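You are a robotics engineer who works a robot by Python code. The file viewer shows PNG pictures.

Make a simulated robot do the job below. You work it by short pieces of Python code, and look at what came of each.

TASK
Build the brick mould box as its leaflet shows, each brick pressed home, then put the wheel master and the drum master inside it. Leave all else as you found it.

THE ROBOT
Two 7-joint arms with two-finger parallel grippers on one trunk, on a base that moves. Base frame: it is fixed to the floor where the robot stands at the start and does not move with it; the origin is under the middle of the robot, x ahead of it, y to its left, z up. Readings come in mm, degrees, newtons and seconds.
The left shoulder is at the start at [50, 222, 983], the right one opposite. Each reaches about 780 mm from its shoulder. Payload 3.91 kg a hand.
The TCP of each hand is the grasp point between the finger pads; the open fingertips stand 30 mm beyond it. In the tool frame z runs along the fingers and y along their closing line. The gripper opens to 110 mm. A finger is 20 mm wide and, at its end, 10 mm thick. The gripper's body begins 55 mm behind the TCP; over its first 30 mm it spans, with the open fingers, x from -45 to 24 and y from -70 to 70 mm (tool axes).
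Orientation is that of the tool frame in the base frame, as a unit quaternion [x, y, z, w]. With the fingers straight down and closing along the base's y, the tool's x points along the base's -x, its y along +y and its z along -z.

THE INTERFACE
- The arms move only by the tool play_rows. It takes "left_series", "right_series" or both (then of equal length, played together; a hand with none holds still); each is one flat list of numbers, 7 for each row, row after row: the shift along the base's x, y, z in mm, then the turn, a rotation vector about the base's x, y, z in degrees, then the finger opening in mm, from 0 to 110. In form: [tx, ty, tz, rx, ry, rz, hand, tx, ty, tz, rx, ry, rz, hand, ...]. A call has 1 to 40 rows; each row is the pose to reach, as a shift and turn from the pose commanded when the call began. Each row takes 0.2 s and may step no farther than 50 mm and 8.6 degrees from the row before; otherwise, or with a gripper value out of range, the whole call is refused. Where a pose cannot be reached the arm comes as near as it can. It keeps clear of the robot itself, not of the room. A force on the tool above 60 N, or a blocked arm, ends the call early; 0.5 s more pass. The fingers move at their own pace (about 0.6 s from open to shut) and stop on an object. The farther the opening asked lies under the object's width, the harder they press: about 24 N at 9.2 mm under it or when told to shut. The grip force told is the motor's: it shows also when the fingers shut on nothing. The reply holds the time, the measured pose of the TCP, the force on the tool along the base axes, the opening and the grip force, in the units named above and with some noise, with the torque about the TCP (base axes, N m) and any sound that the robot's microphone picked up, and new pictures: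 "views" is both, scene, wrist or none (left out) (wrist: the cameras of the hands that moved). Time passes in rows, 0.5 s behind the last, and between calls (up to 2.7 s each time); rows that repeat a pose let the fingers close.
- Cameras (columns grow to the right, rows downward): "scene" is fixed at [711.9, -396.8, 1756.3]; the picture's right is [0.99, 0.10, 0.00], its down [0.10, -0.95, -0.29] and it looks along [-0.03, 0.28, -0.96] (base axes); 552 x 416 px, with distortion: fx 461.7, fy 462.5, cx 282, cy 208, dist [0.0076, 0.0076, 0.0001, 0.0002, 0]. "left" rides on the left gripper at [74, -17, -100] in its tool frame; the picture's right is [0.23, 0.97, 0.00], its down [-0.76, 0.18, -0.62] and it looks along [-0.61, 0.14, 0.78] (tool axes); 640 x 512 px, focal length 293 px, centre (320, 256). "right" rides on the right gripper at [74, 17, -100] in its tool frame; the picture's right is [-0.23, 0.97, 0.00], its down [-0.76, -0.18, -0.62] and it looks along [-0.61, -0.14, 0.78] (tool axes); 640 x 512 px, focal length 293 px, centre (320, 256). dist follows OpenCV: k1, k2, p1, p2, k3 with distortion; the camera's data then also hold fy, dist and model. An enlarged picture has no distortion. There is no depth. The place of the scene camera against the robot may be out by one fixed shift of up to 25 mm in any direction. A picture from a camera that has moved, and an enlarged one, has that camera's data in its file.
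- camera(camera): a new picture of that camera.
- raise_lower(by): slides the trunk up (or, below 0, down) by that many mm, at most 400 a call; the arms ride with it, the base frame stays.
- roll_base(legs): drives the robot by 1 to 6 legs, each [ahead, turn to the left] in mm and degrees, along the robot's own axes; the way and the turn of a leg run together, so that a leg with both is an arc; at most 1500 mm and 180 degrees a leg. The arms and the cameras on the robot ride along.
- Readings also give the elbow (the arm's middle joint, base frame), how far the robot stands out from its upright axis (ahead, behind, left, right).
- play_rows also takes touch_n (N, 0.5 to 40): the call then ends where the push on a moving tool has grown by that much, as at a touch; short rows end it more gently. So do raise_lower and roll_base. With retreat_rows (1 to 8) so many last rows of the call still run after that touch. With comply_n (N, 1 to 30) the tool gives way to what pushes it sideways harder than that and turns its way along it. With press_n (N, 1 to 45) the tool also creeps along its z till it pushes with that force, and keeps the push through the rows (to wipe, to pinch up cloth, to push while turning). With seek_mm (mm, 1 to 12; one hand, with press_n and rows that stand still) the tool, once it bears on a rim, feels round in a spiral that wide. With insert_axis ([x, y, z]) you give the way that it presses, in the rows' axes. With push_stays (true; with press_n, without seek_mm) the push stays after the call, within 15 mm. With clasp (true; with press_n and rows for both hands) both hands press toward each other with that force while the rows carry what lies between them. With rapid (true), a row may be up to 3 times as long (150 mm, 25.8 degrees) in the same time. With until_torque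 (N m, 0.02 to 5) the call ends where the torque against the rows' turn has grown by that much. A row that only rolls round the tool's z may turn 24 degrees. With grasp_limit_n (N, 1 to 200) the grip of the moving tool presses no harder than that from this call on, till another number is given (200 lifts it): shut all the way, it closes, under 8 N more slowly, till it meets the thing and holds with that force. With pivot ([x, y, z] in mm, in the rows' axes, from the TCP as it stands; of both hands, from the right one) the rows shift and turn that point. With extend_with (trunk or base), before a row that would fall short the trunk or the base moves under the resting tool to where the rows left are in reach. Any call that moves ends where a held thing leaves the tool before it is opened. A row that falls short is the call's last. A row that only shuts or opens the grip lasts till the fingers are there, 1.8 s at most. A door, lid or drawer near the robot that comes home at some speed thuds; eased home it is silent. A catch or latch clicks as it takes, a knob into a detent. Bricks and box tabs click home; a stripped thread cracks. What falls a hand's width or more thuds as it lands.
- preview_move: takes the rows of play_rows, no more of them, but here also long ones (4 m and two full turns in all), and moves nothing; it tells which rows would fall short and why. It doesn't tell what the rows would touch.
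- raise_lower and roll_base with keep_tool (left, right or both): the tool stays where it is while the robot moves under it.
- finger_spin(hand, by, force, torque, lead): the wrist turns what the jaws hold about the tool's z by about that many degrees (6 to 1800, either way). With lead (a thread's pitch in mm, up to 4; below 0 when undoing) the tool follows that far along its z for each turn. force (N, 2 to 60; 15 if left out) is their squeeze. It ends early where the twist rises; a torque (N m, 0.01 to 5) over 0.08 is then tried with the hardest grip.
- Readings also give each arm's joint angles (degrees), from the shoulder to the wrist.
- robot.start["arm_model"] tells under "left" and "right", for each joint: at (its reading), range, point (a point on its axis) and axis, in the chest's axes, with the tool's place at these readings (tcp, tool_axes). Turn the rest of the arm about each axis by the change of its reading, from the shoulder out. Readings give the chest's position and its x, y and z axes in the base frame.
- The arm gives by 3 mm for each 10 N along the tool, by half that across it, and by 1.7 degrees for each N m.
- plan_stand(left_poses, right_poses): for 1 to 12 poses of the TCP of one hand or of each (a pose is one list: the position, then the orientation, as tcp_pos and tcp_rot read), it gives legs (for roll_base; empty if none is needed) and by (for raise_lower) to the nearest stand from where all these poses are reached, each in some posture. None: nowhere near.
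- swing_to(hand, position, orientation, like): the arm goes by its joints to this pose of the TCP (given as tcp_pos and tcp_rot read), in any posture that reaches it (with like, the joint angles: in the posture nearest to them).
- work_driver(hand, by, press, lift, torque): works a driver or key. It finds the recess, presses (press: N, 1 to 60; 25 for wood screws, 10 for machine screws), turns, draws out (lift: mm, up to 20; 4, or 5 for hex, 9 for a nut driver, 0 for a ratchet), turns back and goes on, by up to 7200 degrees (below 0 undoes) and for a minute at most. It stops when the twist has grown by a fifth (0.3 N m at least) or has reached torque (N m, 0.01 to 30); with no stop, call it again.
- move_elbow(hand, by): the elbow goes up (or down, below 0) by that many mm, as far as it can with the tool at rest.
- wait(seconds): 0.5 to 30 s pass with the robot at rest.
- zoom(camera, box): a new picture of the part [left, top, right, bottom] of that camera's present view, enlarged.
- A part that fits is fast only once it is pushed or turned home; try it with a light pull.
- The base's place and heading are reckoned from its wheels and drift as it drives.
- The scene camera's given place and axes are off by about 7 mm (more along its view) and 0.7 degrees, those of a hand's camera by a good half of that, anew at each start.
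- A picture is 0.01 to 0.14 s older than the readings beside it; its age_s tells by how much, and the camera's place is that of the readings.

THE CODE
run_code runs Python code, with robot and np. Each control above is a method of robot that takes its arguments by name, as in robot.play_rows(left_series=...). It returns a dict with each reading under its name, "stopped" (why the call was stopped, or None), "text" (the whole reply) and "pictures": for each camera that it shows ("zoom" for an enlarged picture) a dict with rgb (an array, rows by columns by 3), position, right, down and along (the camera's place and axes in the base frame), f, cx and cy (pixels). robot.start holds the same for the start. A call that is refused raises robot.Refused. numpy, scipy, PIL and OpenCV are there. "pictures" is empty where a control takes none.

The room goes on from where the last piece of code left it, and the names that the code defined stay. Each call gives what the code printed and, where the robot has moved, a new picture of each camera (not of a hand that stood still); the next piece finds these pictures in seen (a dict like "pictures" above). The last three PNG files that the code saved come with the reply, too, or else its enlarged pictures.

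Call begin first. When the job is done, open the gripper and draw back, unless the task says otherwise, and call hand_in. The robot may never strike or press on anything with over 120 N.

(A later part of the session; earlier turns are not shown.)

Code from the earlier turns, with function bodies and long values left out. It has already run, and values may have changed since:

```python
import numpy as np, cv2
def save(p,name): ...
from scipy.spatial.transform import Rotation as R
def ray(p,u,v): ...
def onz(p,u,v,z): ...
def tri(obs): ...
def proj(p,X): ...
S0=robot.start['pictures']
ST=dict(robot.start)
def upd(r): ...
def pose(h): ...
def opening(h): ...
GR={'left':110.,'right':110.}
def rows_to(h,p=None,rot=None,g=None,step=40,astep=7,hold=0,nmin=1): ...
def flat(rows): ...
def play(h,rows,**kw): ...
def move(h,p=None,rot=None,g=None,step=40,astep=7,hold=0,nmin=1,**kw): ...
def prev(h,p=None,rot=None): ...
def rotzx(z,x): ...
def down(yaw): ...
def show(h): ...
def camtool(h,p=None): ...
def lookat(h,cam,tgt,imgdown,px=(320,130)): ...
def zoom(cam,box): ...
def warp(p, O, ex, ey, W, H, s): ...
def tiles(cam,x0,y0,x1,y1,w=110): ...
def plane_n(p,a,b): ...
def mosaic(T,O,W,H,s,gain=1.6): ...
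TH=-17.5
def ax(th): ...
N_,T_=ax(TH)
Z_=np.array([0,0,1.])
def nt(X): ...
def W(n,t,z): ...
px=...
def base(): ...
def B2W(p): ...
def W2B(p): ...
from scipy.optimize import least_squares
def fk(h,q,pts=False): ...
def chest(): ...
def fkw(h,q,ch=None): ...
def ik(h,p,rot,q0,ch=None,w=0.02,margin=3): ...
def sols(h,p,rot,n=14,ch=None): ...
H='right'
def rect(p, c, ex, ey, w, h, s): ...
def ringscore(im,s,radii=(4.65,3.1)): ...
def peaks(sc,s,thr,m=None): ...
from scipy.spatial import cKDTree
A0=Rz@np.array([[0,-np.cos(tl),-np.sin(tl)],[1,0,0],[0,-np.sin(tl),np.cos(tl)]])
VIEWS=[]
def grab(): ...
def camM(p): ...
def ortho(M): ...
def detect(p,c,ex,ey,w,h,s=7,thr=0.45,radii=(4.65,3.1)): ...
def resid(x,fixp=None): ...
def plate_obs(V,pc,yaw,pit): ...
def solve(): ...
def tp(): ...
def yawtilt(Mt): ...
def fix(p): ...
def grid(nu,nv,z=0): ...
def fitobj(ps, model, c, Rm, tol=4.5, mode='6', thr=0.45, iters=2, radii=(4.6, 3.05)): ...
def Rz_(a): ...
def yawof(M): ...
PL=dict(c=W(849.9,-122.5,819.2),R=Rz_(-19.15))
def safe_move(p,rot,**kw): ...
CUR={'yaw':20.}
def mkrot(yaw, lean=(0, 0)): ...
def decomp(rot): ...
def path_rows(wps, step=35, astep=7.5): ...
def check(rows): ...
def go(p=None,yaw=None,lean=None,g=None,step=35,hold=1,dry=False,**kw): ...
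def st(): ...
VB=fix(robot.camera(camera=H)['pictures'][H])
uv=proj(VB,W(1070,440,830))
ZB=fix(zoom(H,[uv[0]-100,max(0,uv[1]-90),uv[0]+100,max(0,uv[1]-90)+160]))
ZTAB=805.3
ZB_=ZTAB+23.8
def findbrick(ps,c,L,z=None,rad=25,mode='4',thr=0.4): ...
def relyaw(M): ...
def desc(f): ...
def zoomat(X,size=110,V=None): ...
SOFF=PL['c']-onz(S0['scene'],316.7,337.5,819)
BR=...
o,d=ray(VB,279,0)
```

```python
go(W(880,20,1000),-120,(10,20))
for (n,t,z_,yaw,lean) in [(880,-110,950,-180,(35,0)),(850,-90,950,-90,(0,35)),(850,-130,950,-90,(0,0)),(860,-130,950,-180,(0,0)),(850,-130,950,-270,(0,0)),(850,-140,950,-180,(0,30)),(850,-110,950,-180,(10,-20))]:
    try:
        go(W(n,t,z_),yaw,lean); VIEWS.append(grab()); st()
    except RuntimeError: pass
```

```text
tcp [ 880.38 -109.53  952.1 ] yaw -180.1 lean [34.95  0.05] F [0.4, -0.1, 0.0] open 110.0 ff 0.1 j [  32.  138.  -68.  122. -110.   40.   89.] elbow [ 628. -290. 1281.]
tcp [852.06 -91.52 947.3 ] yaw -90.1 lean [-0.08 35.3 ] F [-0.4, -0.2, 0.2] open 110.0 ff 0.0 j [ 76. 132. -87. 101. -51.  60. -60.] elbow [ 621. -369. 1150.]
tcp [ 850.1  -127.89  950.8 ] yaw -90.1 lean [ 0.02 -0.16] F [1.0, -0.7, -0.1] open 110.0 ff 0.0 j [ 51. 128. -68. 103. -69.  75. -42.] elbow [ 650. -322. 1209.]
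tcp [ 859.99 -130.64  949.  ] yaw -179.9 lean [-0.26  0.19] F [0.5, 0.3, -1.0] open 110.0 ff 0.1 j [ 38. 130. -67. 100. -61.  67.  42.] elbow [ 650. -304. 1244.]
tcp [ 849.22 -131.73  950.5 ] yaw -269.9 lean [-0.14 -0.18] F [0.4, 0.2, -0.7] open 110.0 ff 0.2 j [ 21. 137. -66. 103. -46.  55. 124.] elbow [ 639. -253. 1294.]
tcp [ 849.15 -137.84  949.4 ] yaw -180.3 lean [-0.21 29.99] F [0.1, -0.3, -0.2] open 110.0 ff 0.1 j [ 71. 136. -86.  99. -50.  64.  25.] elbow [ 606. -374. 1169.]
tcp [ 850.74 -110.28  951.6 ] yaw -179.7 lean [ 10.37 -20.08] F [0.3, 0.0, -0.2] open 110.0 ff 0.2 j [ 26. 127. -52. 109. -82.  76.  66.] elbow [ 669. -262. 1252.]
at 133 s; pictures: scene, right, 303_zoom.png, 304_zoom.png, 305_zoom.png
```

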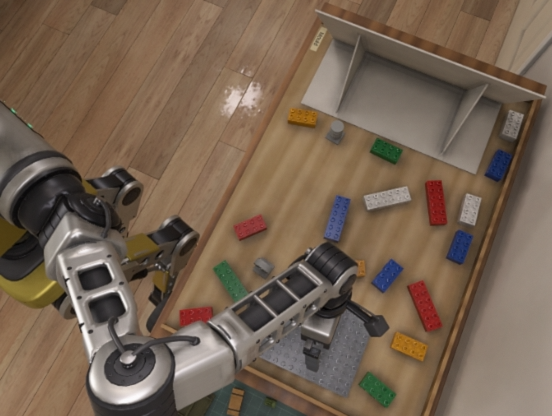

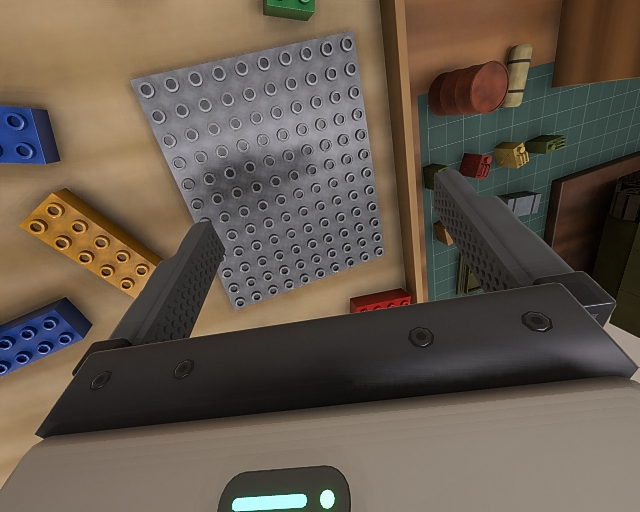

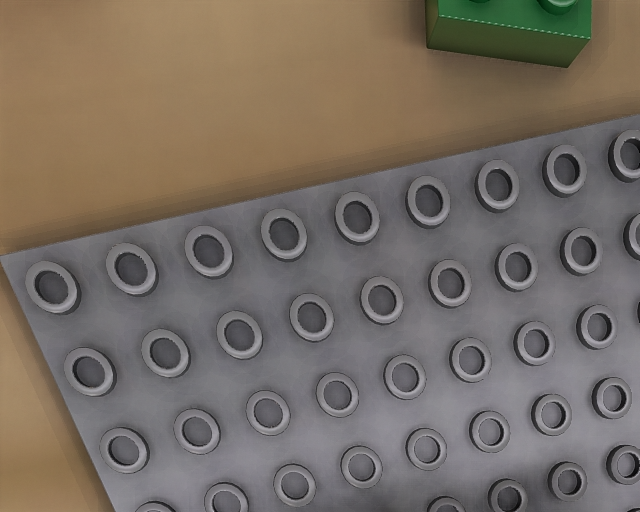

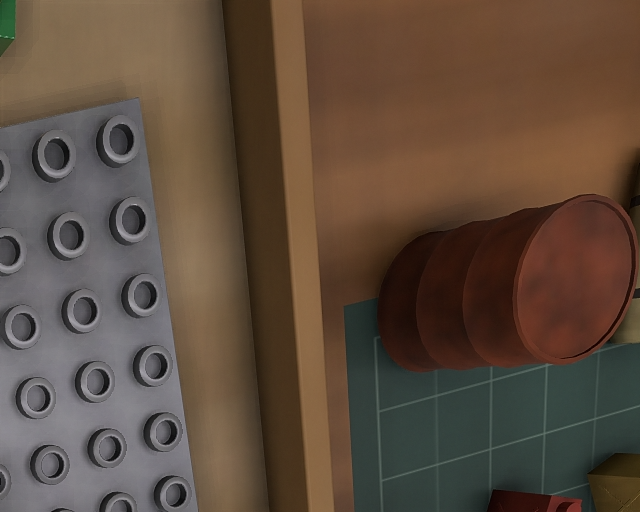

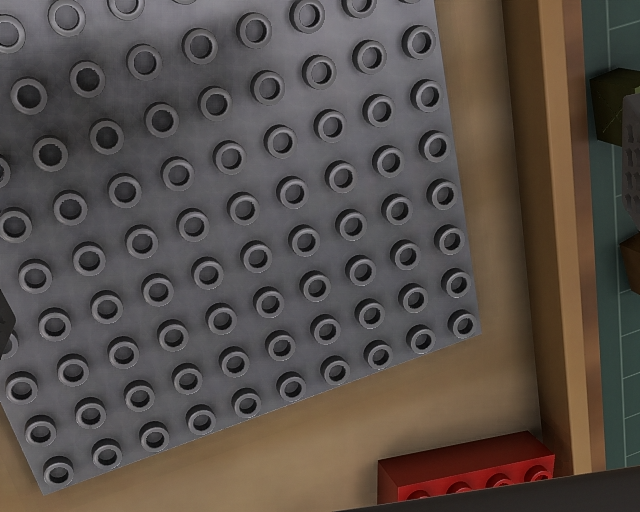

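```python
FITS=[]
for V in VIEWS:
    f=fitobj(V['zs'],grid(12,10),PL['c'],PL['R'],tol=7)
    o=V['zs'][0]['position'];M=ortho(camM(V['zs'][0]))
    FITS.append((o,M,M.T@(f['c']-o),M.T@f['R'])); print(desc(f),np.degrees(R.from_matrix(f['R']@PL['R'].T).as_rotvec()))
def res2(x):
    out=[]
    for o,M,cc,RR in FITS:
        Rd=R.from_rotvec(x[3:6]/100).as_matrix()
        out.append(np.r_[(o+M@x[:3]+M@Rd@cc-x[6:9])/0.8,np.degrees((R.from_matrix(M@Rd@RR)*R.from_rotvec(x[9:12]/100).inv()).as_rotvec())/0.12])
    return np.array(out)
s_=least_squares(lambda x:res2(x).ravel(),np.r_[np.zeros(6),PL['c'],0,0,-33])
x=s_.x;print('dc tool',A0@x[:3],'dr',np.degrees(x[3:6]/100),nt(x[6:9]),np.degrees(x[9:]/100));print(res2(x)*[.8,.8,.8,.12,.12,.12])
```

```text
[ 850.15 -122.78  819.79] yaw -1.6 n=117 rms 0.05 bad 1 [-0.15 -0.08  0.06]
[ 849.68 -122.54  819.89] yaw -1.6 n=95 rms 0.04 bad 0 [-0.15 -0.03  0.04]
[ 850.86 -123.09  819.03] yaw -1.7 n=112 rms 0.06 bad 1 [-0.08 -0.03 -0.01]
[ 850.37 -122.66  818.69] yaw -1.6 n=99 rms 0.04 bad 0 [-0.08  0.02  0.08]
[ 849.98 -123.7   819.95] yaw -1.6 n=104 rms 0.03 bad 0 [-0.1   0.14  0.1 ]
[ 848.46 -121.35  819.74] yaw -1.5 n=99 rms 0.04 bad 3 [0.06 0.12 0.11]
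[ 849.03 -122.14  819.71] yaw -1.5 n=68 rms 0.05 bad 2 [0.05 0.07 0.1 ]
[ 849.87 -123.91  819.82] yaw -1.4 n=70 rms 0.07 bad 1 [-0.07  0.08  0.21]
[ 849.61 -122.36  819.2 ] yaw -1.6 n=110 rms 0.05 bad 0 [0.11 0.1  0.06]
[ 849.62 -122.32  820.45] yaw -1.6 n=116 rms 0.04 bad 0 [0.05 0.07 0.08]
[ 849.65 -121.88  818.72] yaw -1.7 n=115 rms 0.04 bad 0 [ 0.1  -0.19 -0.  ]
[ 848.16 -123.06  819.57] yaw -1.4 n=84 rms 0.05 bad 0 [0.12 0.17 0.21]
[ 848.09 -122.63  818.96] yaw -1.5 n=108 rms 0.05 bad 0 [0.1  0.07 0.11]
dc tool [ 0.25 -0.23  0.61] dr [0.11 0.06 0.02] [ 849.62 -122.47  818.79] [  0.     0.01 -19.04]
[[-0.12 -0.15  0.2  -0.04 -0.02 -0.02]
 [-0.45  0.13  0.33 -0.04  0.03 -0.04]
 [ 0.41 -0.55 -0.54  0.02  0.03 -0.08]
 [ 0.5   0.15 -0.91  0.03 -0.02  0.01]
 [ 0.25 -0.77  0.35 -0.04  0.03  0.02]
 [-0.22  1.58  0.15  0.02 -0.01  0.03]
 [ 0.42  0.07  0.49 -0.07 -0.   -0.03]
 [ 0.22 -0.55  0.59 -0.01 -0.04  0.08]
 [ 0.36  0.66 -0.35  0.17 -0.02 -0.01]
 [ 0.58 -0.18  0.87 -0.06  0.   -0.  ]
 [-0.13  0.   -0.85  0.03 -0.08 -0.08]
 [-0.9  -0.1   0.11  0.    0.09  0.08]
 [-0.93 -0.3  -0.46 -0.02  0.02  0.05]]
at 133 s; pictures: none, as the robot has not moved
```

```python
DC,DR=x[:3].copy(),R.from_rotvec(x[3:6]/100).as_matrix()
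PL=dict(c=x[6:9].copy(),R=Rz_(-19.04)); ZTAB=809.2; ZB_=833.0
go(W(830,-130,1020),-180,(5,-25))
V1=fix(robot.camera(camera=H)['pictures'][H]); save(V1,'a.png');st()
go(W(930,-100,1020),-180,(35,0))
V2=fix(robot.camera(camera=H)['pictures'][H]);st()
go(W(960,-20,1020),-180,(55,0))
V3=fix(robot.camera(camera=H)['pictures'][H]); save(V2,'b.png');st()
```

```text
tcp [ 831.05 -130.33 1019.3 ] yaw -180.2 lean [  4.93 -24.73] F [-0.2, -0.7, -0.6] open 110.0 ff 0.1 j [ 26. 134. -47. 107. -72.  88.  59.] elbow [ 644. -266. 1277.]
tcp [ 927.88 -100.22 1020.9 ] yaw -179.9 lean [34.99 -0.11] F [-0.5, 0.3, 0.0] open 110.0 ff 0.0 j [ 42. 133. -59. 109. -96.  56.  67.] elbow [ 635. -310. 1249.]
tcp [ 962.41  -19.18 1018.9 ] yaw -180.0 lean [54.93  0.14] F [1.1, 0.6, 0.5] open 110.0 ff 0.0 j [  31.  120.  -48.  110. -130.   61.   96.] elbow [ 688. -266. 1222.]
at 138 s; pictures: scene, right, a.png, b.png
```

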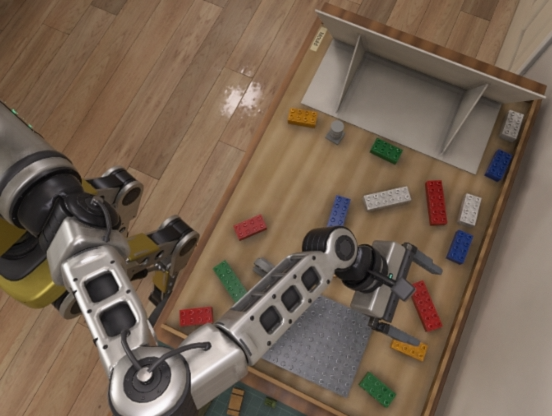

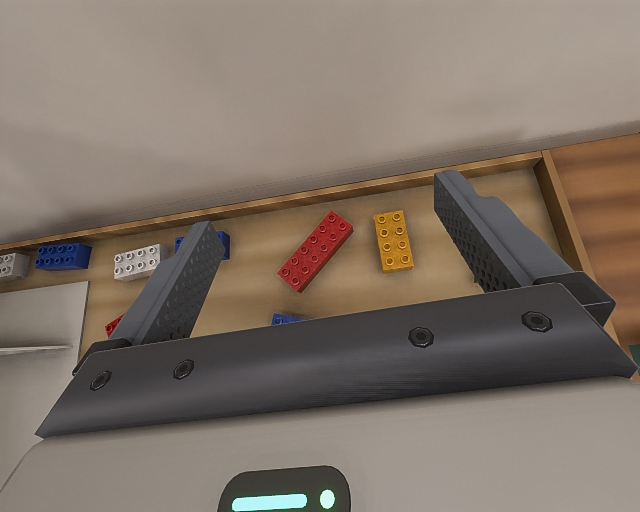

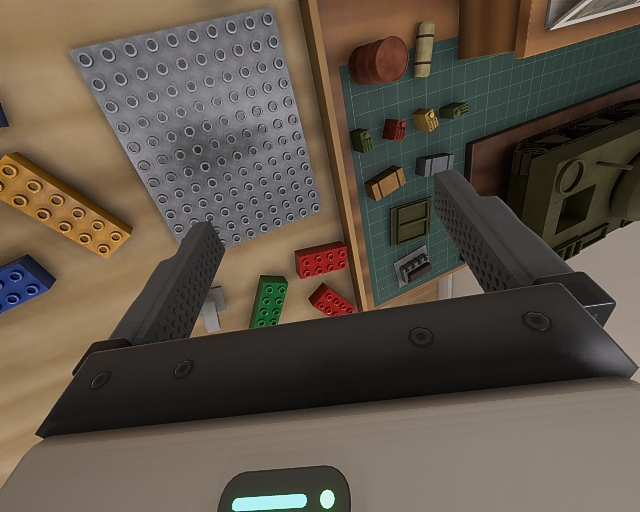

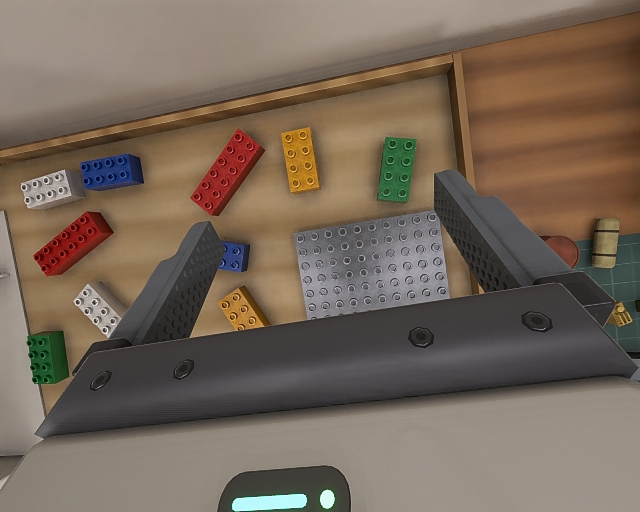

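```python
print('rim top corner',nt(tri([(V2,453,54),(V3,541,152)])[0]),tri([(V2,453,54),(V3,541,152)])[1])
print('rim floor',nt(onz(V2,447,72,ZTAB)),nt(onz(V2,100,143,ZTAB)),nt(onz(ZB,321,156,ZTAB)),nt(onz(ZB,571,511,ZTAB)))
print('table back edge',nt(onz(V2,639,12,803)),nt(onz(V3,639,133,803)),nt(onz(ZB,322,87,803)))
print('panel foot',nt(onz(ZB,233,236,ZTAB+3)),'stand corner',nt(onz(VB,351,202,ZTAB+3)))
print('mast',[nt(onz(V1,598,162,z)) for z in (900,930)],[nt(onz(V1,638,168,z)) for z in (950,980,1000)])
print('shelf',[nt(onz(V1,517,55,z)) for z in (900,950)],nt(onz(V1,461,58,803)))
for k in ('w4b','b4b','r6b','y4b'):
    f=findbrick([zoomat(BR[k]['c'],V=V3)],BR[k]['c'],BR[k]['L']); print(k,nt(BR[k]['c']),desc(f))
    if f: BR[k].update(f)
```

```text
rim top corner [1090.16 -239.68  826.3 ] [0.7, 0.7]
rim floor [1083.07 -237.76  809.2 ] [1101.57  174.54  809.2 ] [1116.49  549.46  809.2 ] [1102.8   295.26  809.2 ]
table back edge [1097.05 -423.73  803.  ] [1099.76 -353.87  803.  ] [1144.14  610.66  803.  ]
panel foot [1055.99  522.27  812.2 ] stand corner [1046.91  330.2   812.2 ]
mast [array([ 702.69, -551.44,  900.  ]), array([ 728.82, -490.87,  930.  ])] [array([ 712.16, -528.42,  950.  ]), array([ 744.24, -454.26,  980.  ]), array([ 765.62, -404.82, 1000.  ])]
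shelf [array([ 857.49, -387.59,  900.  ]), array([ 866.19, -323.52,  950.  ])] [ 858.28 -420.35  803.  ]
w4b [1054.31  242.71  833.12] [1055.58  243.17  833.75] yaw -87.2 n=8 rms 0.02 bad 0
b4b [1049.62  162.83  827.2 ] None
r6b [1019.69   20.55  827.2 ] [1027.53   17.11  832.94] yaw -48.9 n=12 rms 0.02 bad 0
y4b [1017.71  -64.75  827.2 ] [1022.35  -69.22  832.95] yaw -1.4 n=8 rms 0.01 bad 0
at 138 s; pictures: 318_zoom.png, 319_zoom.png, 320_zoom.png
```

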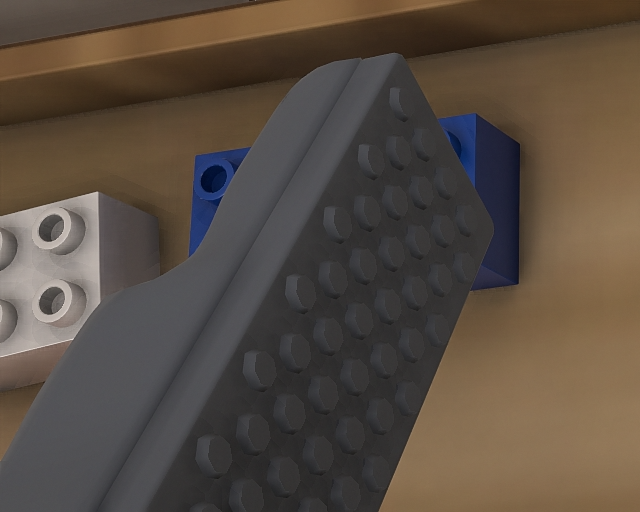

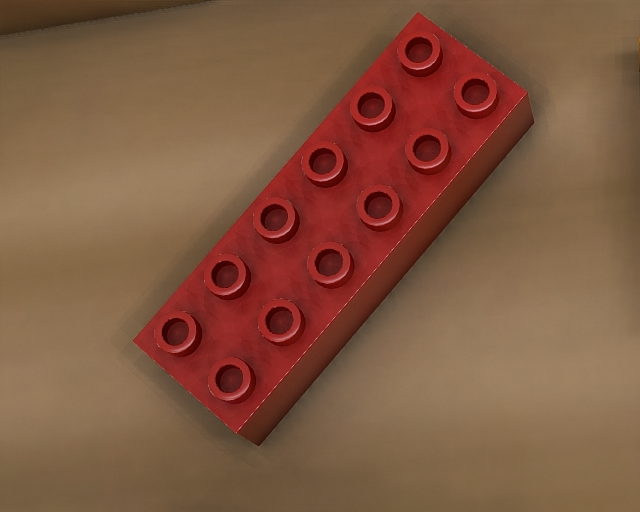

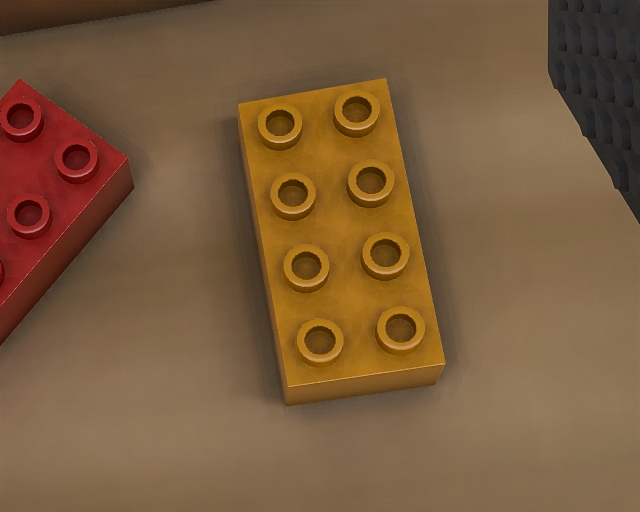

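```python
TH=-19.9; N_,T_=ax(TH); OG=np.zeros(3)
def nt(X): X=np.array(X,float)-OG; return np.array([X@N_,X@T_,X[2]])
def W(n,t,z): return OG+n*N_+t*T_+z*Z_
SOFF=PL['c']-onz(S0['scene'],316.7,337.5,812)
BT={}
for k,b in BR.items():
    if 'R' in b: BT[k]=dict(p=nt(b['c']),yaw=relyaw(b['R']),L=b['L'])
    else: BT[k]=dict(p=nt(onz(S0['scene'],*px[k],820)+SOFF),yaw=None,L=b['L'])
PT_=dict(p=nt(PL['c']),yaw=yawof(PL['R'])-TH); print(PT_)
def survey(keys,V=None):
    V=V or fix(robot.camera(camera=H)['pictures'][H])
    for k in keys:
        c=W(*BT[k]['p']); f=findbrick([zoomat(c,size=BT[k]['L']*16+40,V=V)],c,BT[k]['L']); print(k,desc(f))
        if f and f['n']>=BT[k]['L']*2-2: BT[k].update(p=nt(f['c']),yaw=relyaw(f['R']))
def visible(V,X,m=0):
    u,v=proj(V,X)
    if (X-V['position'])@V['along']<20: return False
    poly=np.array([(8,8),(632,8),(632,290),(560,270),(460,160),(425,165),(425,215),(470,290),(200,322),(232,250),(212,210),(180,225),(100,335),(8,380)],np.float32)
    return cv2.pointPolygonTest(poly,(float(u),float(v)),True)>m
def surveyvis():
    V=fix(robot.camera(camera=H)['pictures'][H])
    survey([k for k in BT if BT[k]['yaw'] is None and visible(V,W(*BT[k]['p']),22)],V)
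go(W(930,120,1030),-180,(25,10)); surveyvis()
go(W(850,120,1030),-120,(0,20)); surveyvis()
go(W(740,130,1030),-90,(0,20)); surveyvis()
go(W(780,-60,1030),-150,(-15,0)); surveyvis()
for k,b in BT.items(): print(k,b)
```

```text
{'p': array([854.01, -86.79, 818.79]), 'yaw': np.float64(0.8599999999999994)}
w6 [875.97 236.61 830.48] yaw 37.7 n=12 rms 0.01 bad 0
b4b [1050.66  201.93  830.44] yaw 89.3 n=8 rms 0.01 bad 0
b4c [935.86  83.49 830.35] yaw 73.4 n=8 rms 0.06 bad 0
y4a [633.72 336.56 832.09] yaw 13.8 n=8 rms 0.02 bad 0
b6 [796.56 151.61 831.37] yaw -83.0 n=12 rms 0.02 bad 0
y6 [845.57  56.35 831.65] yaw 26.4 n=12 rms 0.02 bad 0
r4a [637.36  58.15 831.31] yaw 48.6 n=8 rms 0.01 bad 0
r4b [ 620.3  -151.41  831.72] yaw 31.0 n=8 rms 0.02 bad 0
r4c [ 697.37 -151.46  831.72] yaw 79.0 n=8 rms 0.01 bad 0
g6 [656.21 -63.57 831.79] yaw -29.9 n=12 rms 0.02 bad 0
r4a {'p': array([637.36,  58.15, 831.31]), 'yaw': np.float64(48.58366718841458), 'L': 4}
r4b {'p': array([ 620.3 , -151.41,  831.72]), 'yaw': np.float64(30.954154840102518), 'L': 4}
r4c {'p': array([ 697.37, -151.46,  831.72]), 'yaw': np.float64(79.00192316615525), 'L': 4}
g6 {'p': array([656.21, -63.57, 831.79]), 'yaw': np.float64(-29.88186586666815), 'L': 6}
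y4a {'p': array([633.72, 336.56, 832.09]), 'yaw': np.float64(13.830829097347689), 'L': 4}
g4a {'p': array([823.67, 343.75, 826.79]), 'yaw': None, 'L': 4}
w4a {'p': array([1066.79,  513.02,  834.42]), 'yaw': np.float64(-88.52498063860992), 'L': 4}
b4a {'p': array([1068.68,  410.57,  833.8 ]), 'yaw': np.float64(85.24014354616608), 'L': 4}
w6 {'p': array([875.97, 236.61, 830.48]), 'yaw': np.float64(37.70873124586521), 'L': 6}
r6a {'p': array([973.8 , 273.37, 833.2 ]), 'yaw': np.float64(-63.804059360823), 'L': 6}
w4b {'p': array([1044.47,  287.16,  833.75]), 'yaw': np.float64(-84.77668899553095), 'L': 4}
b4b {'p': array([1050.66,  201.93,  830.44]), 'yaw': np.float64(89.28122977102956), 'L': 4}
b6 {'p': array([796.56, 151.61, 831.37]), 'yaw': np.float64(-82.98076415101397), 'L': 6}
y6 {'p': array([845.57,  56.35, 831.65]), 'yaw': np.float64(26.358119057199445), 'L': 6}
b4c {'p': array([935.86,  83.49, 830.35]), 'yaw': np.float64(73.43214925089578), 'L': 4}
r6b {'p': array([1025.91,   60.12,  832.94]), 'yaw': np.float64(-46.512097564383026), 'L': 6}
y4b {'p': array([1024.35,  -26.35,  832.95]), 'yaw': np.float64(1.02003736798207), 'L': 4}
g4b {'p': array([ 996.07, -119.91,  826.79]), 'yaw': None, 'L': 4}
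at 145 s; pictures: scene, right, 340_zoom.png, 341_zoom.png, 342_zoom.png
```

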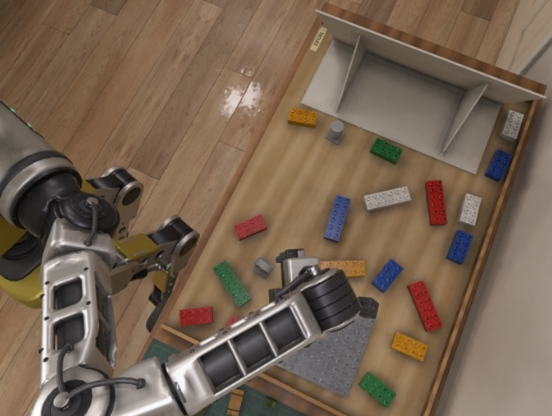

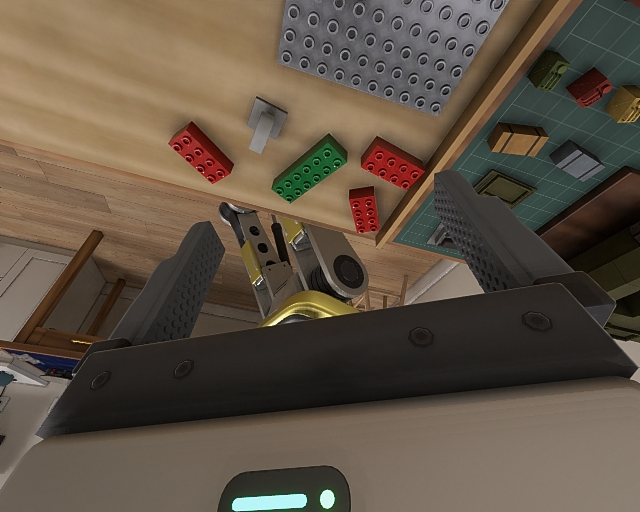

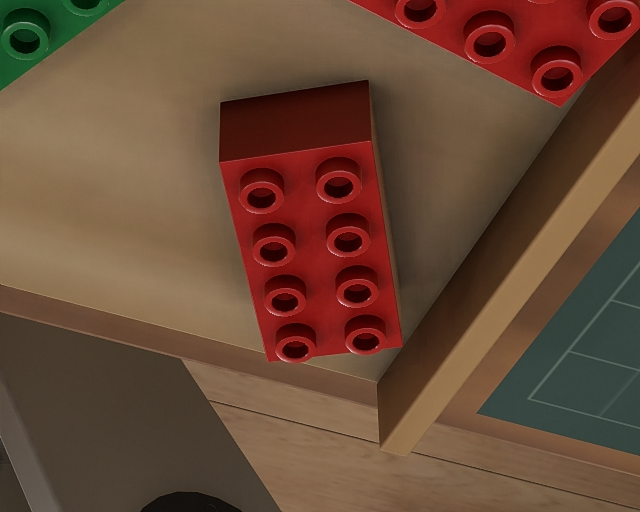

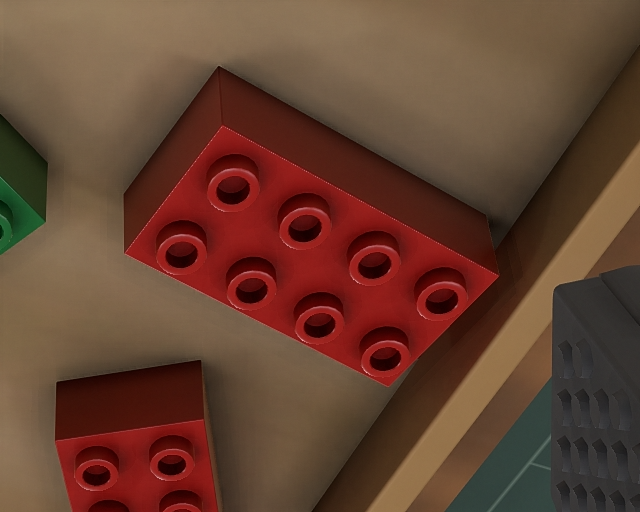

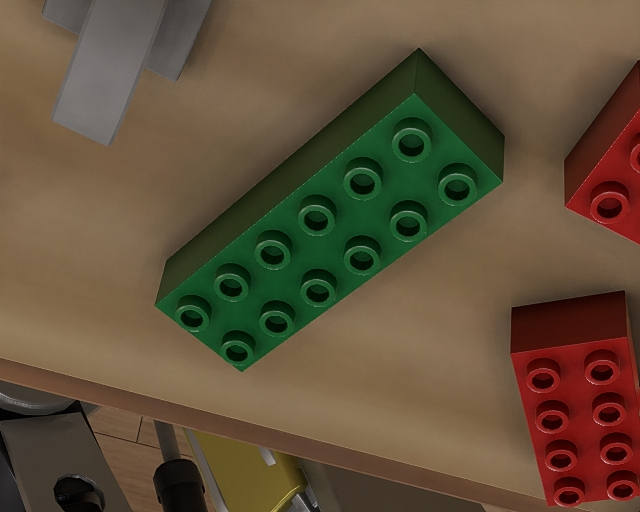

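```python
def basent():
    o,_,hd=base(); return nt(o)[:2],(hd-TH+180)%360-180
def shoulder():
    c,C=chest(); return nt(c+C@np.array([50,-222,0]))
go(W(770,-60,1000),-120,(0,0)); st()
b,h=basent(); print(b,h)
d=(275-b[0])/np.cos(np.radians(h))
r=upd(robot.roll_base(legs=[[d,0]])); print(basent(),r['stopped'])
r=upd(robot.roll_base(legs=[[0,90-basent()[1]]])); print(basent(),r['stopped'],shoulder()); CUR['yaw']+=16; st()
```

```text
tcp [ 770.99  -58.04 1000.7 ] yaw -119.9 lean [0.03 0.32] F [-0.5, 0.3, 0.6] open 110.0 ff 0.0 j [ 50. 136. -56. 120. -64.  79.   4.] elbow [ 632. -306. 1234.]
[231.58 -95.05] 74.19999999999999
(array([259.45,   2.78]), 74.1) stopped in leg 1: the robot was blocked (the scanner: something stands in the base's way); the commanded pose is now the measured one
(array([258.63,   3.86]), 89.89999999999998) None [ 483.88   53.6  1097.08]
tcp [ 767.43  183.9  1000.4 ] yaw -104.2 lean [-0.09  0.24] F [0.1, -0.5, 0.5] open 110.0 ff 0.1 j [ 50. 136. -56. 120. -64.  79.   4.] elbow [ 702.  -93. 1234.]
at 153 s; pictures: scene, right, left
```

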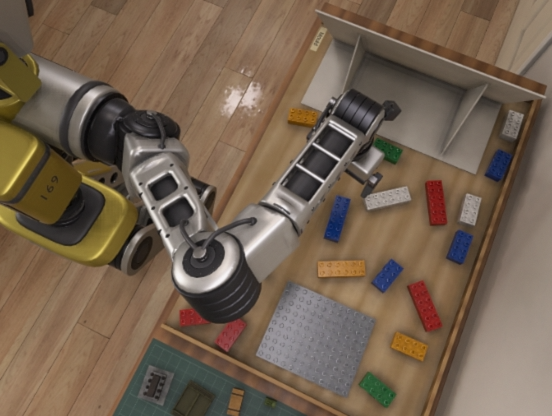

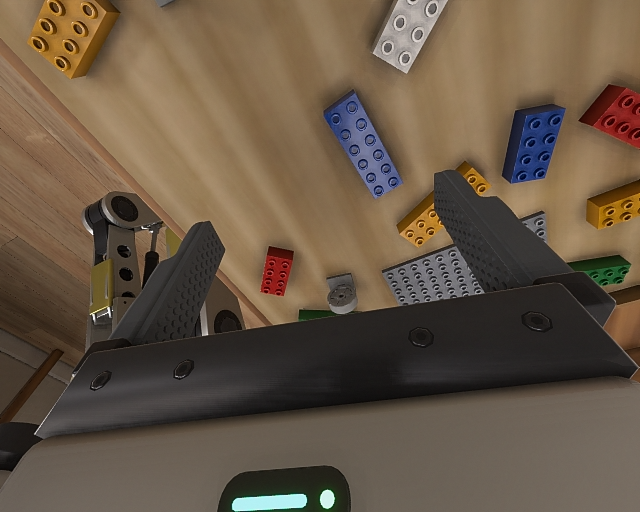

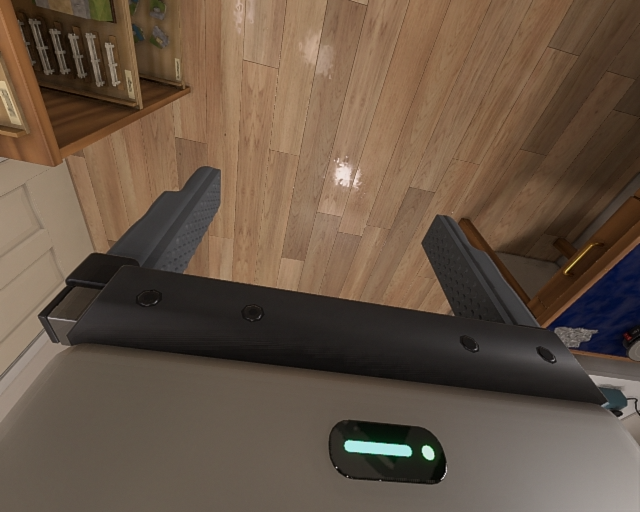

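```python
As=[R.from_quat(V['quat']).as_matrix().T@ortho(camM(V['full'])) for V in VIEWS]
Am=R.from_matrix(np.array(As)).mean().as_matrix(); print(np.degrees(R.from_matrix(A0.T@Am).as_rotvec()))
cs=[R.from_quat(V['quat']).as_matrix().T@(V['full']['position']-V['pos']) for V in VIEWS]; print(np.mean(cs,0),np.std(cs,0))
A0=Am; c0=np.mean(cs,0)
def toolpose(p):  # p: corrected picture
    M=camM(p)@DR.T; Mt=M@A0.T; return p['position']-M@DC-Mt@c0,Mt
def cam(): return fix(robot.camera(camera=H)['pictures'][H])
def rel(dp=(0,0,0),rv=(0,0,0),g=None,hold=1,step=35,nmin=1,**kw):
    dp=np.array(dp,float);rv=np.array(rv,float);g=GR[H] if g is None else g
    n=int(max(nmin,np.ceil(np.linalg.norm(dp)/step),np.ceil(np.linalg.norm(rv)/7)))
    rows=[list(dp*i/n)+list(rv*i/n)+[g] for i in range(1,n+1)]
    return play(H,rows+[rows[-1]]*hold,**kw)
def drive_to(tb,nline=268):
    b,h=basent(); d=tb-b[1]
    if abs(d)<15: return
    want=90-np.degrees(np.arctan2(nline-b[0],abs(d)))*np.sign(d)
    want=float(np.clip(want,86,94))
    legs=([[0,want-h]] if abs(want-h)>0.8 else [])+[[d,0]]
    r=upd(robot.roll_base(legs=legs))
    print('base',basent(),r['stopped'],'shoulder',shoulder())
def locate(k):
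    V=cam(); c=W(*BT[k]['p']); z=zoomat(c,size=BT[k]['L']*16+20,V=V)
    f=findbrick([z],c,BT[k]['L']); print(k,desc(f))
    assert f and f['n']>=BT[k]['L']*2-3 and f['rms']<0.15
    BT[k].update(p=nt(f['c']),yaw=relyaw(f['R'])); return f,z
def nearyaw(b,hint): return b+180*np.round((hint-b)/180)
drive_to(110); st()
k='r6a'; y=nearyaw(BT[k]['yaw'],-240)
go(W(900,200,960),y,(0,0)); go(W(*BT[k]['p'][:2],920),y,(0,0)); st(); f,z=locate(k)
```

```text
[-0.04 -0.15  0.17]
[ 73.53  17.36 -99.23] [0.75 0.93 0.94]
base (array([262.92,  27.86]), 86.80000000000001) stopped in leg 2: the robot was blocked (the scanner: something stands in the base's way); the commanded pose is now the measured one shoulder [ 486.52   67.81 1097.6 ]
tcp [ 778.13  181.07 1001.  ] yaw -107.5 lean [-0.17  0.32] F [0.0, -1.1, 0.2] open 110.0 ff 0.0 j [ 50. 136. -56. 120. -64.  79.   4.] elbow [ 697.  -94. 1232.]
tcp [975.22 273.26 920.7 ] yaw -243.6 lean [ 0.23 -0.34] F [-0.4, 0.3, 0.2] open 110.0 ff 0.1 j [ -6. 108. -25.  59. -57.  74. 112.] elbow [ 774.   80. 1180.]
r6a [975.19 271.84 831.02] yaw -63.7 n=11 rms 0.02 bad 0
at 163 s; pictures: scene, right, left, 355_zoom.png
```

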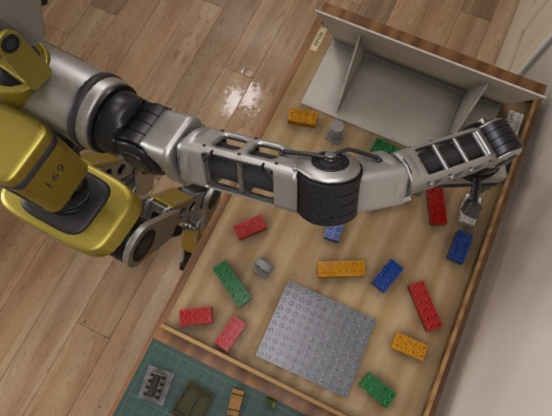

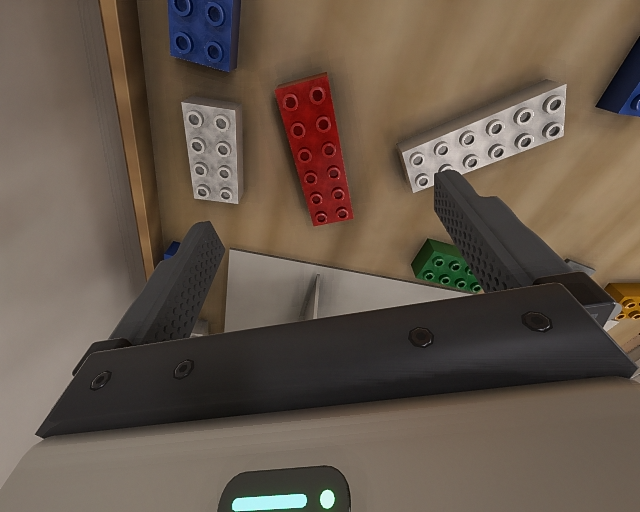

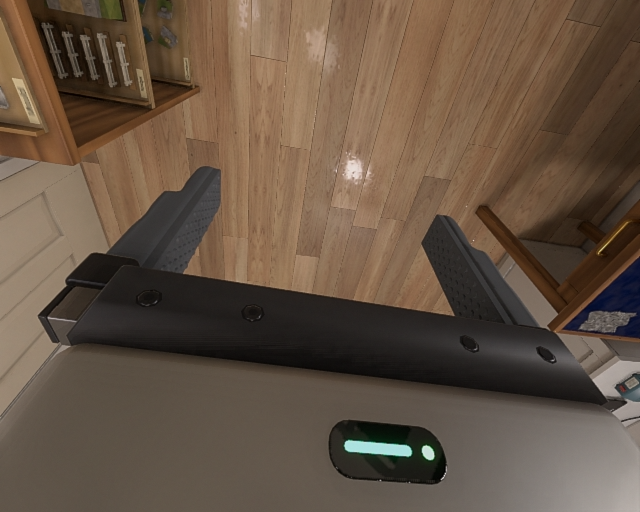

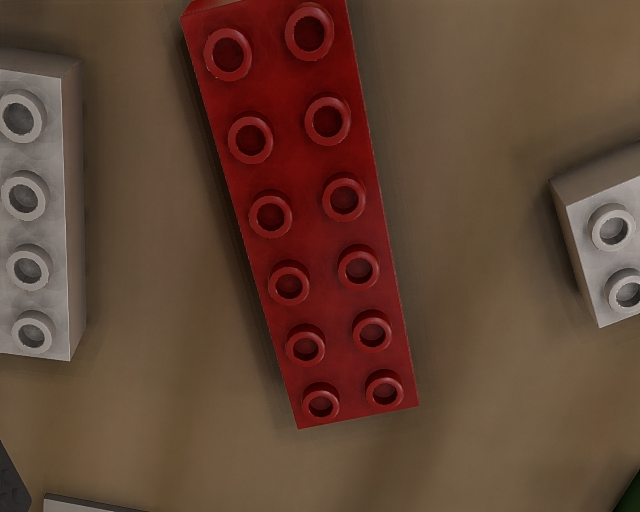

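```python
c0=np.array([73.8,17.1,-99.6])
def align_pick(k,mode,off,height,g):
    # height: TCP above the stud tops
    f,z=locate(k); P,Mt=toolpose(z)
    y0,_=decomp(R.from_matrix(Mt)); y=nearyaw(relyaw(f['R'])+(90 if mode=='end' else 0),y0)
    want=mkrot(y); tgt=f['c']+Z_*height-want.as_matrix()[:,0]*off
    return tgt-P,np.degrees((want*R.from_matrix(Mt).inv()).as_rotvec())
GH=14.2
def held(L,mode,off=0,guess=None):
    V=cam(); P,Mt=toolpose(V)
    if guess is None:
        c=P+Mt@np.array([off,0,GH]); Rb=Mt@np.diag([1,-1,-1.])@(Rz_(90) if mode=='end' else np.eye(3))
    else: c=P+Mt@guess[0];Rb=Mt@guess[1]
    z=zoomat(c,size=L*16+16,V=V); P,Mt=toolpose(z)
    f=fitobj([z],grid(L,2),c,Rb,tol=6,mode='6')
    if f is None: return None
    hb=(Mt.T@(f['c']-P),Mt.T@f['R'])
    print('held',hb[0],np.degrees(R.from_matrix(hb[1]@(np.diag([1,-1,-1.])@(Rz_(90) if mode=='end' else np.eye(3))).T).as_rotvec()),'n',f['n'],'rms %.2f'%f['rms'],'open',ST[H+'_opening'],'ff',ST[H+'_finger_force'])
    return hb
dp,rv=align_pick(k,'side',0,40,48); rel(dp,rv,g=48,hold=2)
dp,rv=align_pick(k,'side',0,GH,48); print(dp,rv)
rel([dp[0],dp[1],0],rv); r=rel([0,0,dp[2]],nmin=4,touch_n=6)
dp,rv=align_pick(k,'side',0,GH,48); print(dp,rv); st()
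```

```text
r6a [975.19 271.85 831.01] yaw -63.7 n=12 rms 0.02 bad 0
r6a [975.39 271.8  831.49] yaw -63.7 n=12 rms 0.02 bad 0
[ -1.1    1.93 -25.26] [-0.26  0.05  0.34]
r6a [976.35 272.41 831.63] yaw -63.8 n=12 rms 0.02 bad 0
[ 0.89 -1.15 -0.05] [-0.13  0.06 -0.13]
tcp [974.96 272.21 846.  ] yaw -243.6 lean [-0.02  0.26] F [-0.4, 0.0, -0.1] open 47.3 ff 0.0 j [-15. 100. -19.  58. -62.  68. 112.] elbow [ 785.   80. 1135.]
at 166 s; pictures: scene, right, 358_zoom.png, 361_zoom.png, 365_zoom.png
```

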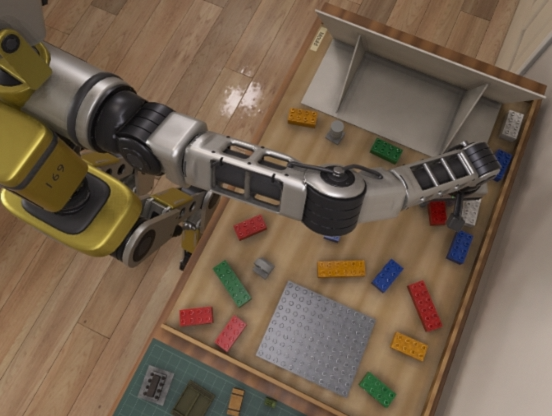

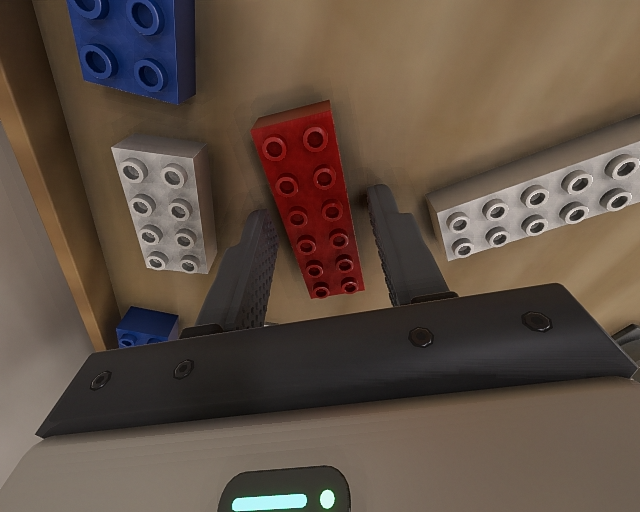

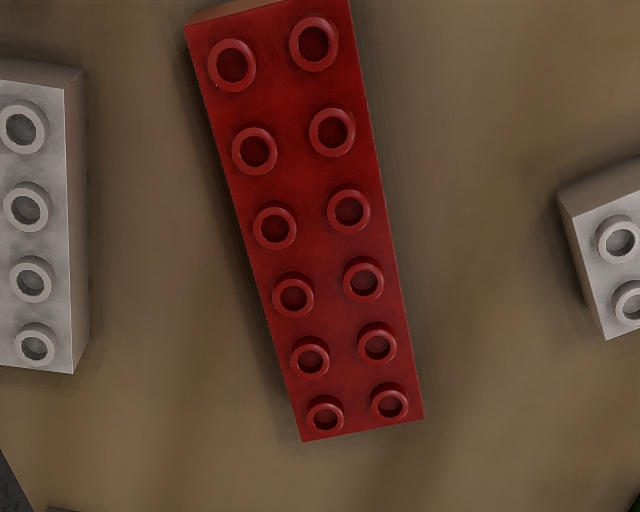

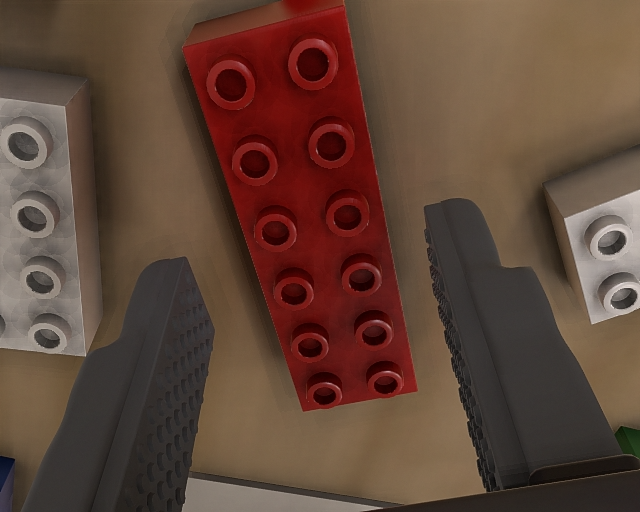

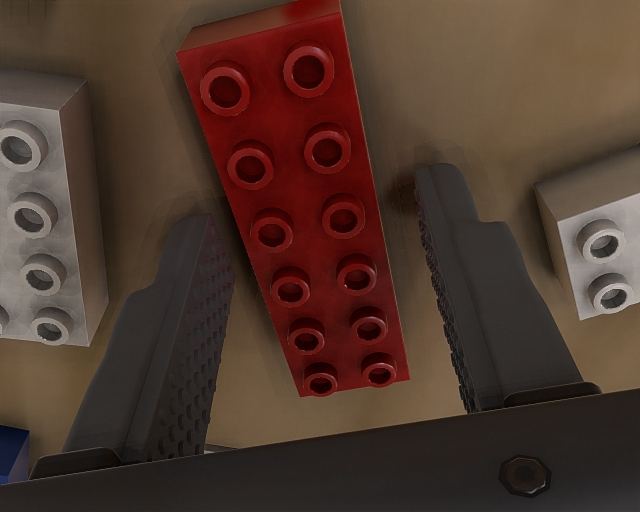

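```python
rel(dp,rv)
r=rel(g=0,hold=3); HB=held(6,'side'); st()
rel([0,0,25],nmin=2); HB=held(6,'side',guess=HB); rel([0,0,85]); st(); del BT['r6a']
```

```text
held [ 0.19 -0.14 14.44] [-0.03 -0.29 -0.25] n 12 rms 0.03 open 30.5 ff 23.3
tcp [975.5  272.19 846.1 ] yaw -243.8 lean [ 0.13 -0.3 ] F [0.5, 0.5, -1.0] open 30.5 ff 23.3 j [-16. 100. -17.  57. -63.  68. 113.] elbow [ 783.   80. 1132.]
held [ 0.15 -0.16 14.51] [-0.03 -0.34 -0.25] n 12 rms 0.03 open 30.5 ff 24.0
tcp [974.5  270.55 955.5 ] yaw -243.8 lean [ 0.13 -0.3 ] F [-0.4, -0.4, -0.3] open 30.5 ff 24.5 j [ -4. 112. -26.  58. -55.  78. 111.] elbow [ 767.   75. 1194.]
at 169 s; pictures: scene, right, 370_zoom.png, 373_zoom.png
```

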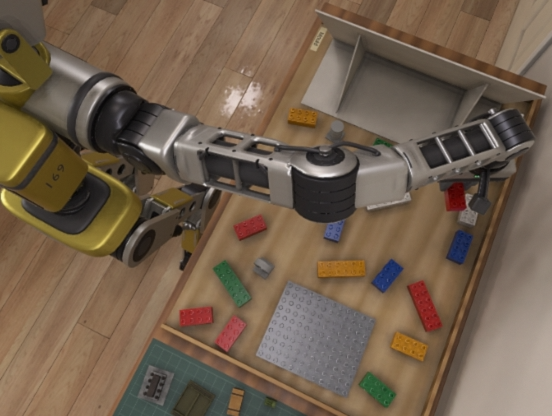

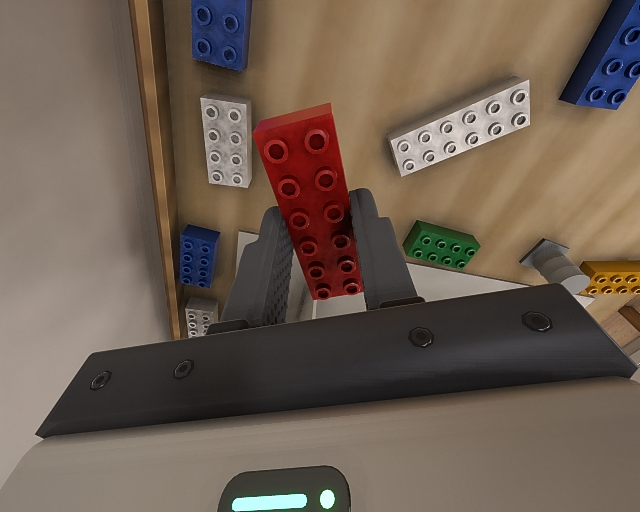

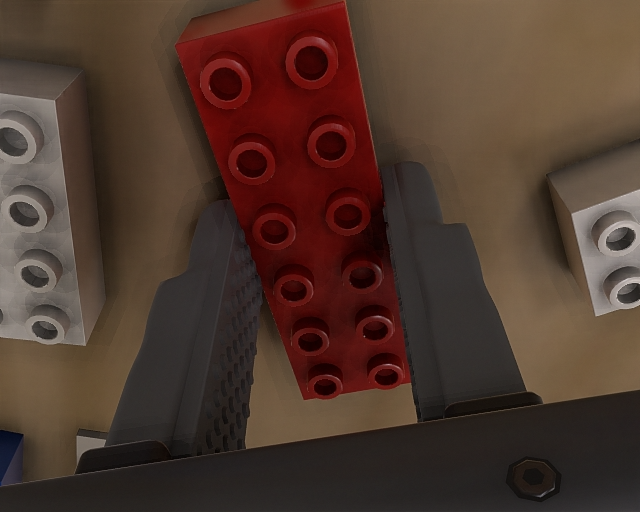

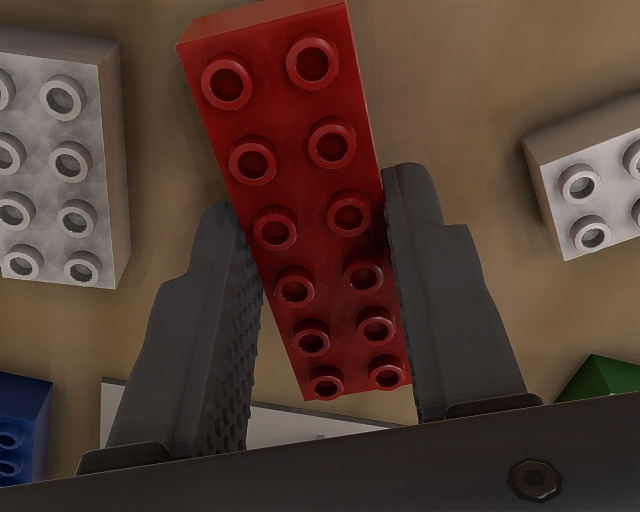

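```python
PLAN=dict(A=(1,7,7,9,1),B=(7,11,7,9,1),C=(1,3,3,7,1),D=(1,5,1,3,1),F=(9,11,3,7,1),E=(5,11,1,3,1),
 G=(1,3,5,9,2),I=(3,9,7,9,2),H_=(9,11,5,9,2),J=(1,3,1,5,2),K=(3,9,1,3,2),L=(9,11,1,5,2),
 M=(1,5,7,9,3),N=(5,11,7,9,3),O=(1,3,3,7,3),P=(1,7,1,3,3),Q=(9,11,3,7,3),R=(7,11,1,3,3))
DONE=[]; BH=19.2
def hmap(done=None):
    h=np.zeros((12,10),int)
    for k in (DONE if done is None else done):
        u0,u1,v0,v1,l=PLAN[k]; h[u0:u1,v0:v1]=np.maximum(h[u0:u1,v0:v1],l)
    return h
def smodel(o=None,done=None,skip=None):
    h=hmap(done); P=[]
    ol=None if o is None else PL['R'].T@(o-PL['c'])
    for i in range(12):
        for j in range(10):
            if skip and PLAN[skip][0]<=i<PLAN[skip][1] and PLAN[skip][2]<=j<PLAN[skip][3]: continue
            p=np.array([(i-5.5)*16,(j-4.5)*16,h[i,j]*BH])
            if ol is not None:
                S=p+(ol-p)*(np.arange(1,40)*2/ (ol-p)[2])[:,None]
                ii=np.floor(S[:,0]/16+6).astype(int);jj=np.floor(S[:,1]/16+5).astype(int);ok=(ii>=0)&(ii<12)&(jj>=0)&(jj<10)
                if np.any(S[ok,2]<h[ii[ok],jj[ok]]*BH-4.6): continue
            P.append(p)
    return np.array(P)
def target(s):
    u0,u1,v0,v1,l=PLAN[s]
    return np.array([((u0+u1)/2-6)*16,((v0+v1)/2-5)*16,l*BH]),(0 if u1-u0>2 else 90),max(u1-u0,v1-v0)
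BOXES=([90,0,330,192],[310,0,550,192],[200,120,440,312])
def fitplate(zs,tol=4,skip=None,done=None):
    f=fitobj(zs,smodel(zs[0]['position'],done,skip),PL['c'],PL['R'],tol=tol,mode='6')
    return f
def setplate(f,frame=False):
    global TH,N_,T_,OG
    PL['c']=f['c'].copy(); PL['R']=Rz_(yawof(f['R']))
    if frame:
        TH=yawof(f['R'])-PT_['yaw']; N_,T_=ax(TH); OG=np.r_[(f['c']-PT_['p'][0]*N_-PT_['p'][1]*T_)[:2],0]
def plateview(half=2):
    V=cam(); im,m=rect(V,PL['c'],-T_,-N_,260,280,half)
    for p in smodel():
        if p[2]==0:
            q=PL['R']@p; cv2.circle(im,(int((130-q@T_)*half),int((140-q@N_)*half)),2,(255,0,0),-1)
    return im
go(W(790,190,970),-180,(0,0))
drive_to(-275,255)
b,h=basent()
if abs(h-90)>1: upd(robot.roll_base(legs=[[0,90-h]])); print(basent(),shoulder())
go(W(840,-87,930),-180,(0,0)); st()
zs=[fix(zoom(H,b)) for b in BOXES]; f=fitplate(zs,tol=7); print(desc(f)); 
save(plateview(3),'a.png')
```

```text
base (array([ 255.55, -270.25]), 88.10000000000002) None shoulder [ 477.25 -228.61 1096.51]
(array([ 255.37, -270.64]), 90.0) [ 475.99 -221.58 1096.46]
tcp [840.23 -87.42 929.5 ] yaw -179.9 lean [-0.07 -0.25] F [0.1, -0.4, 0.0] open 30.5 ff 24.5 j [ 35. 130. -66. 105. -62.  62.  65.] elbow [ 715. -316. 1248.]
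[855.2  -90.62 818.99] yaw 0.5 n=63 rms 0.06 bad 0
at 176 s; pictures: scene, right, left, a.png
```

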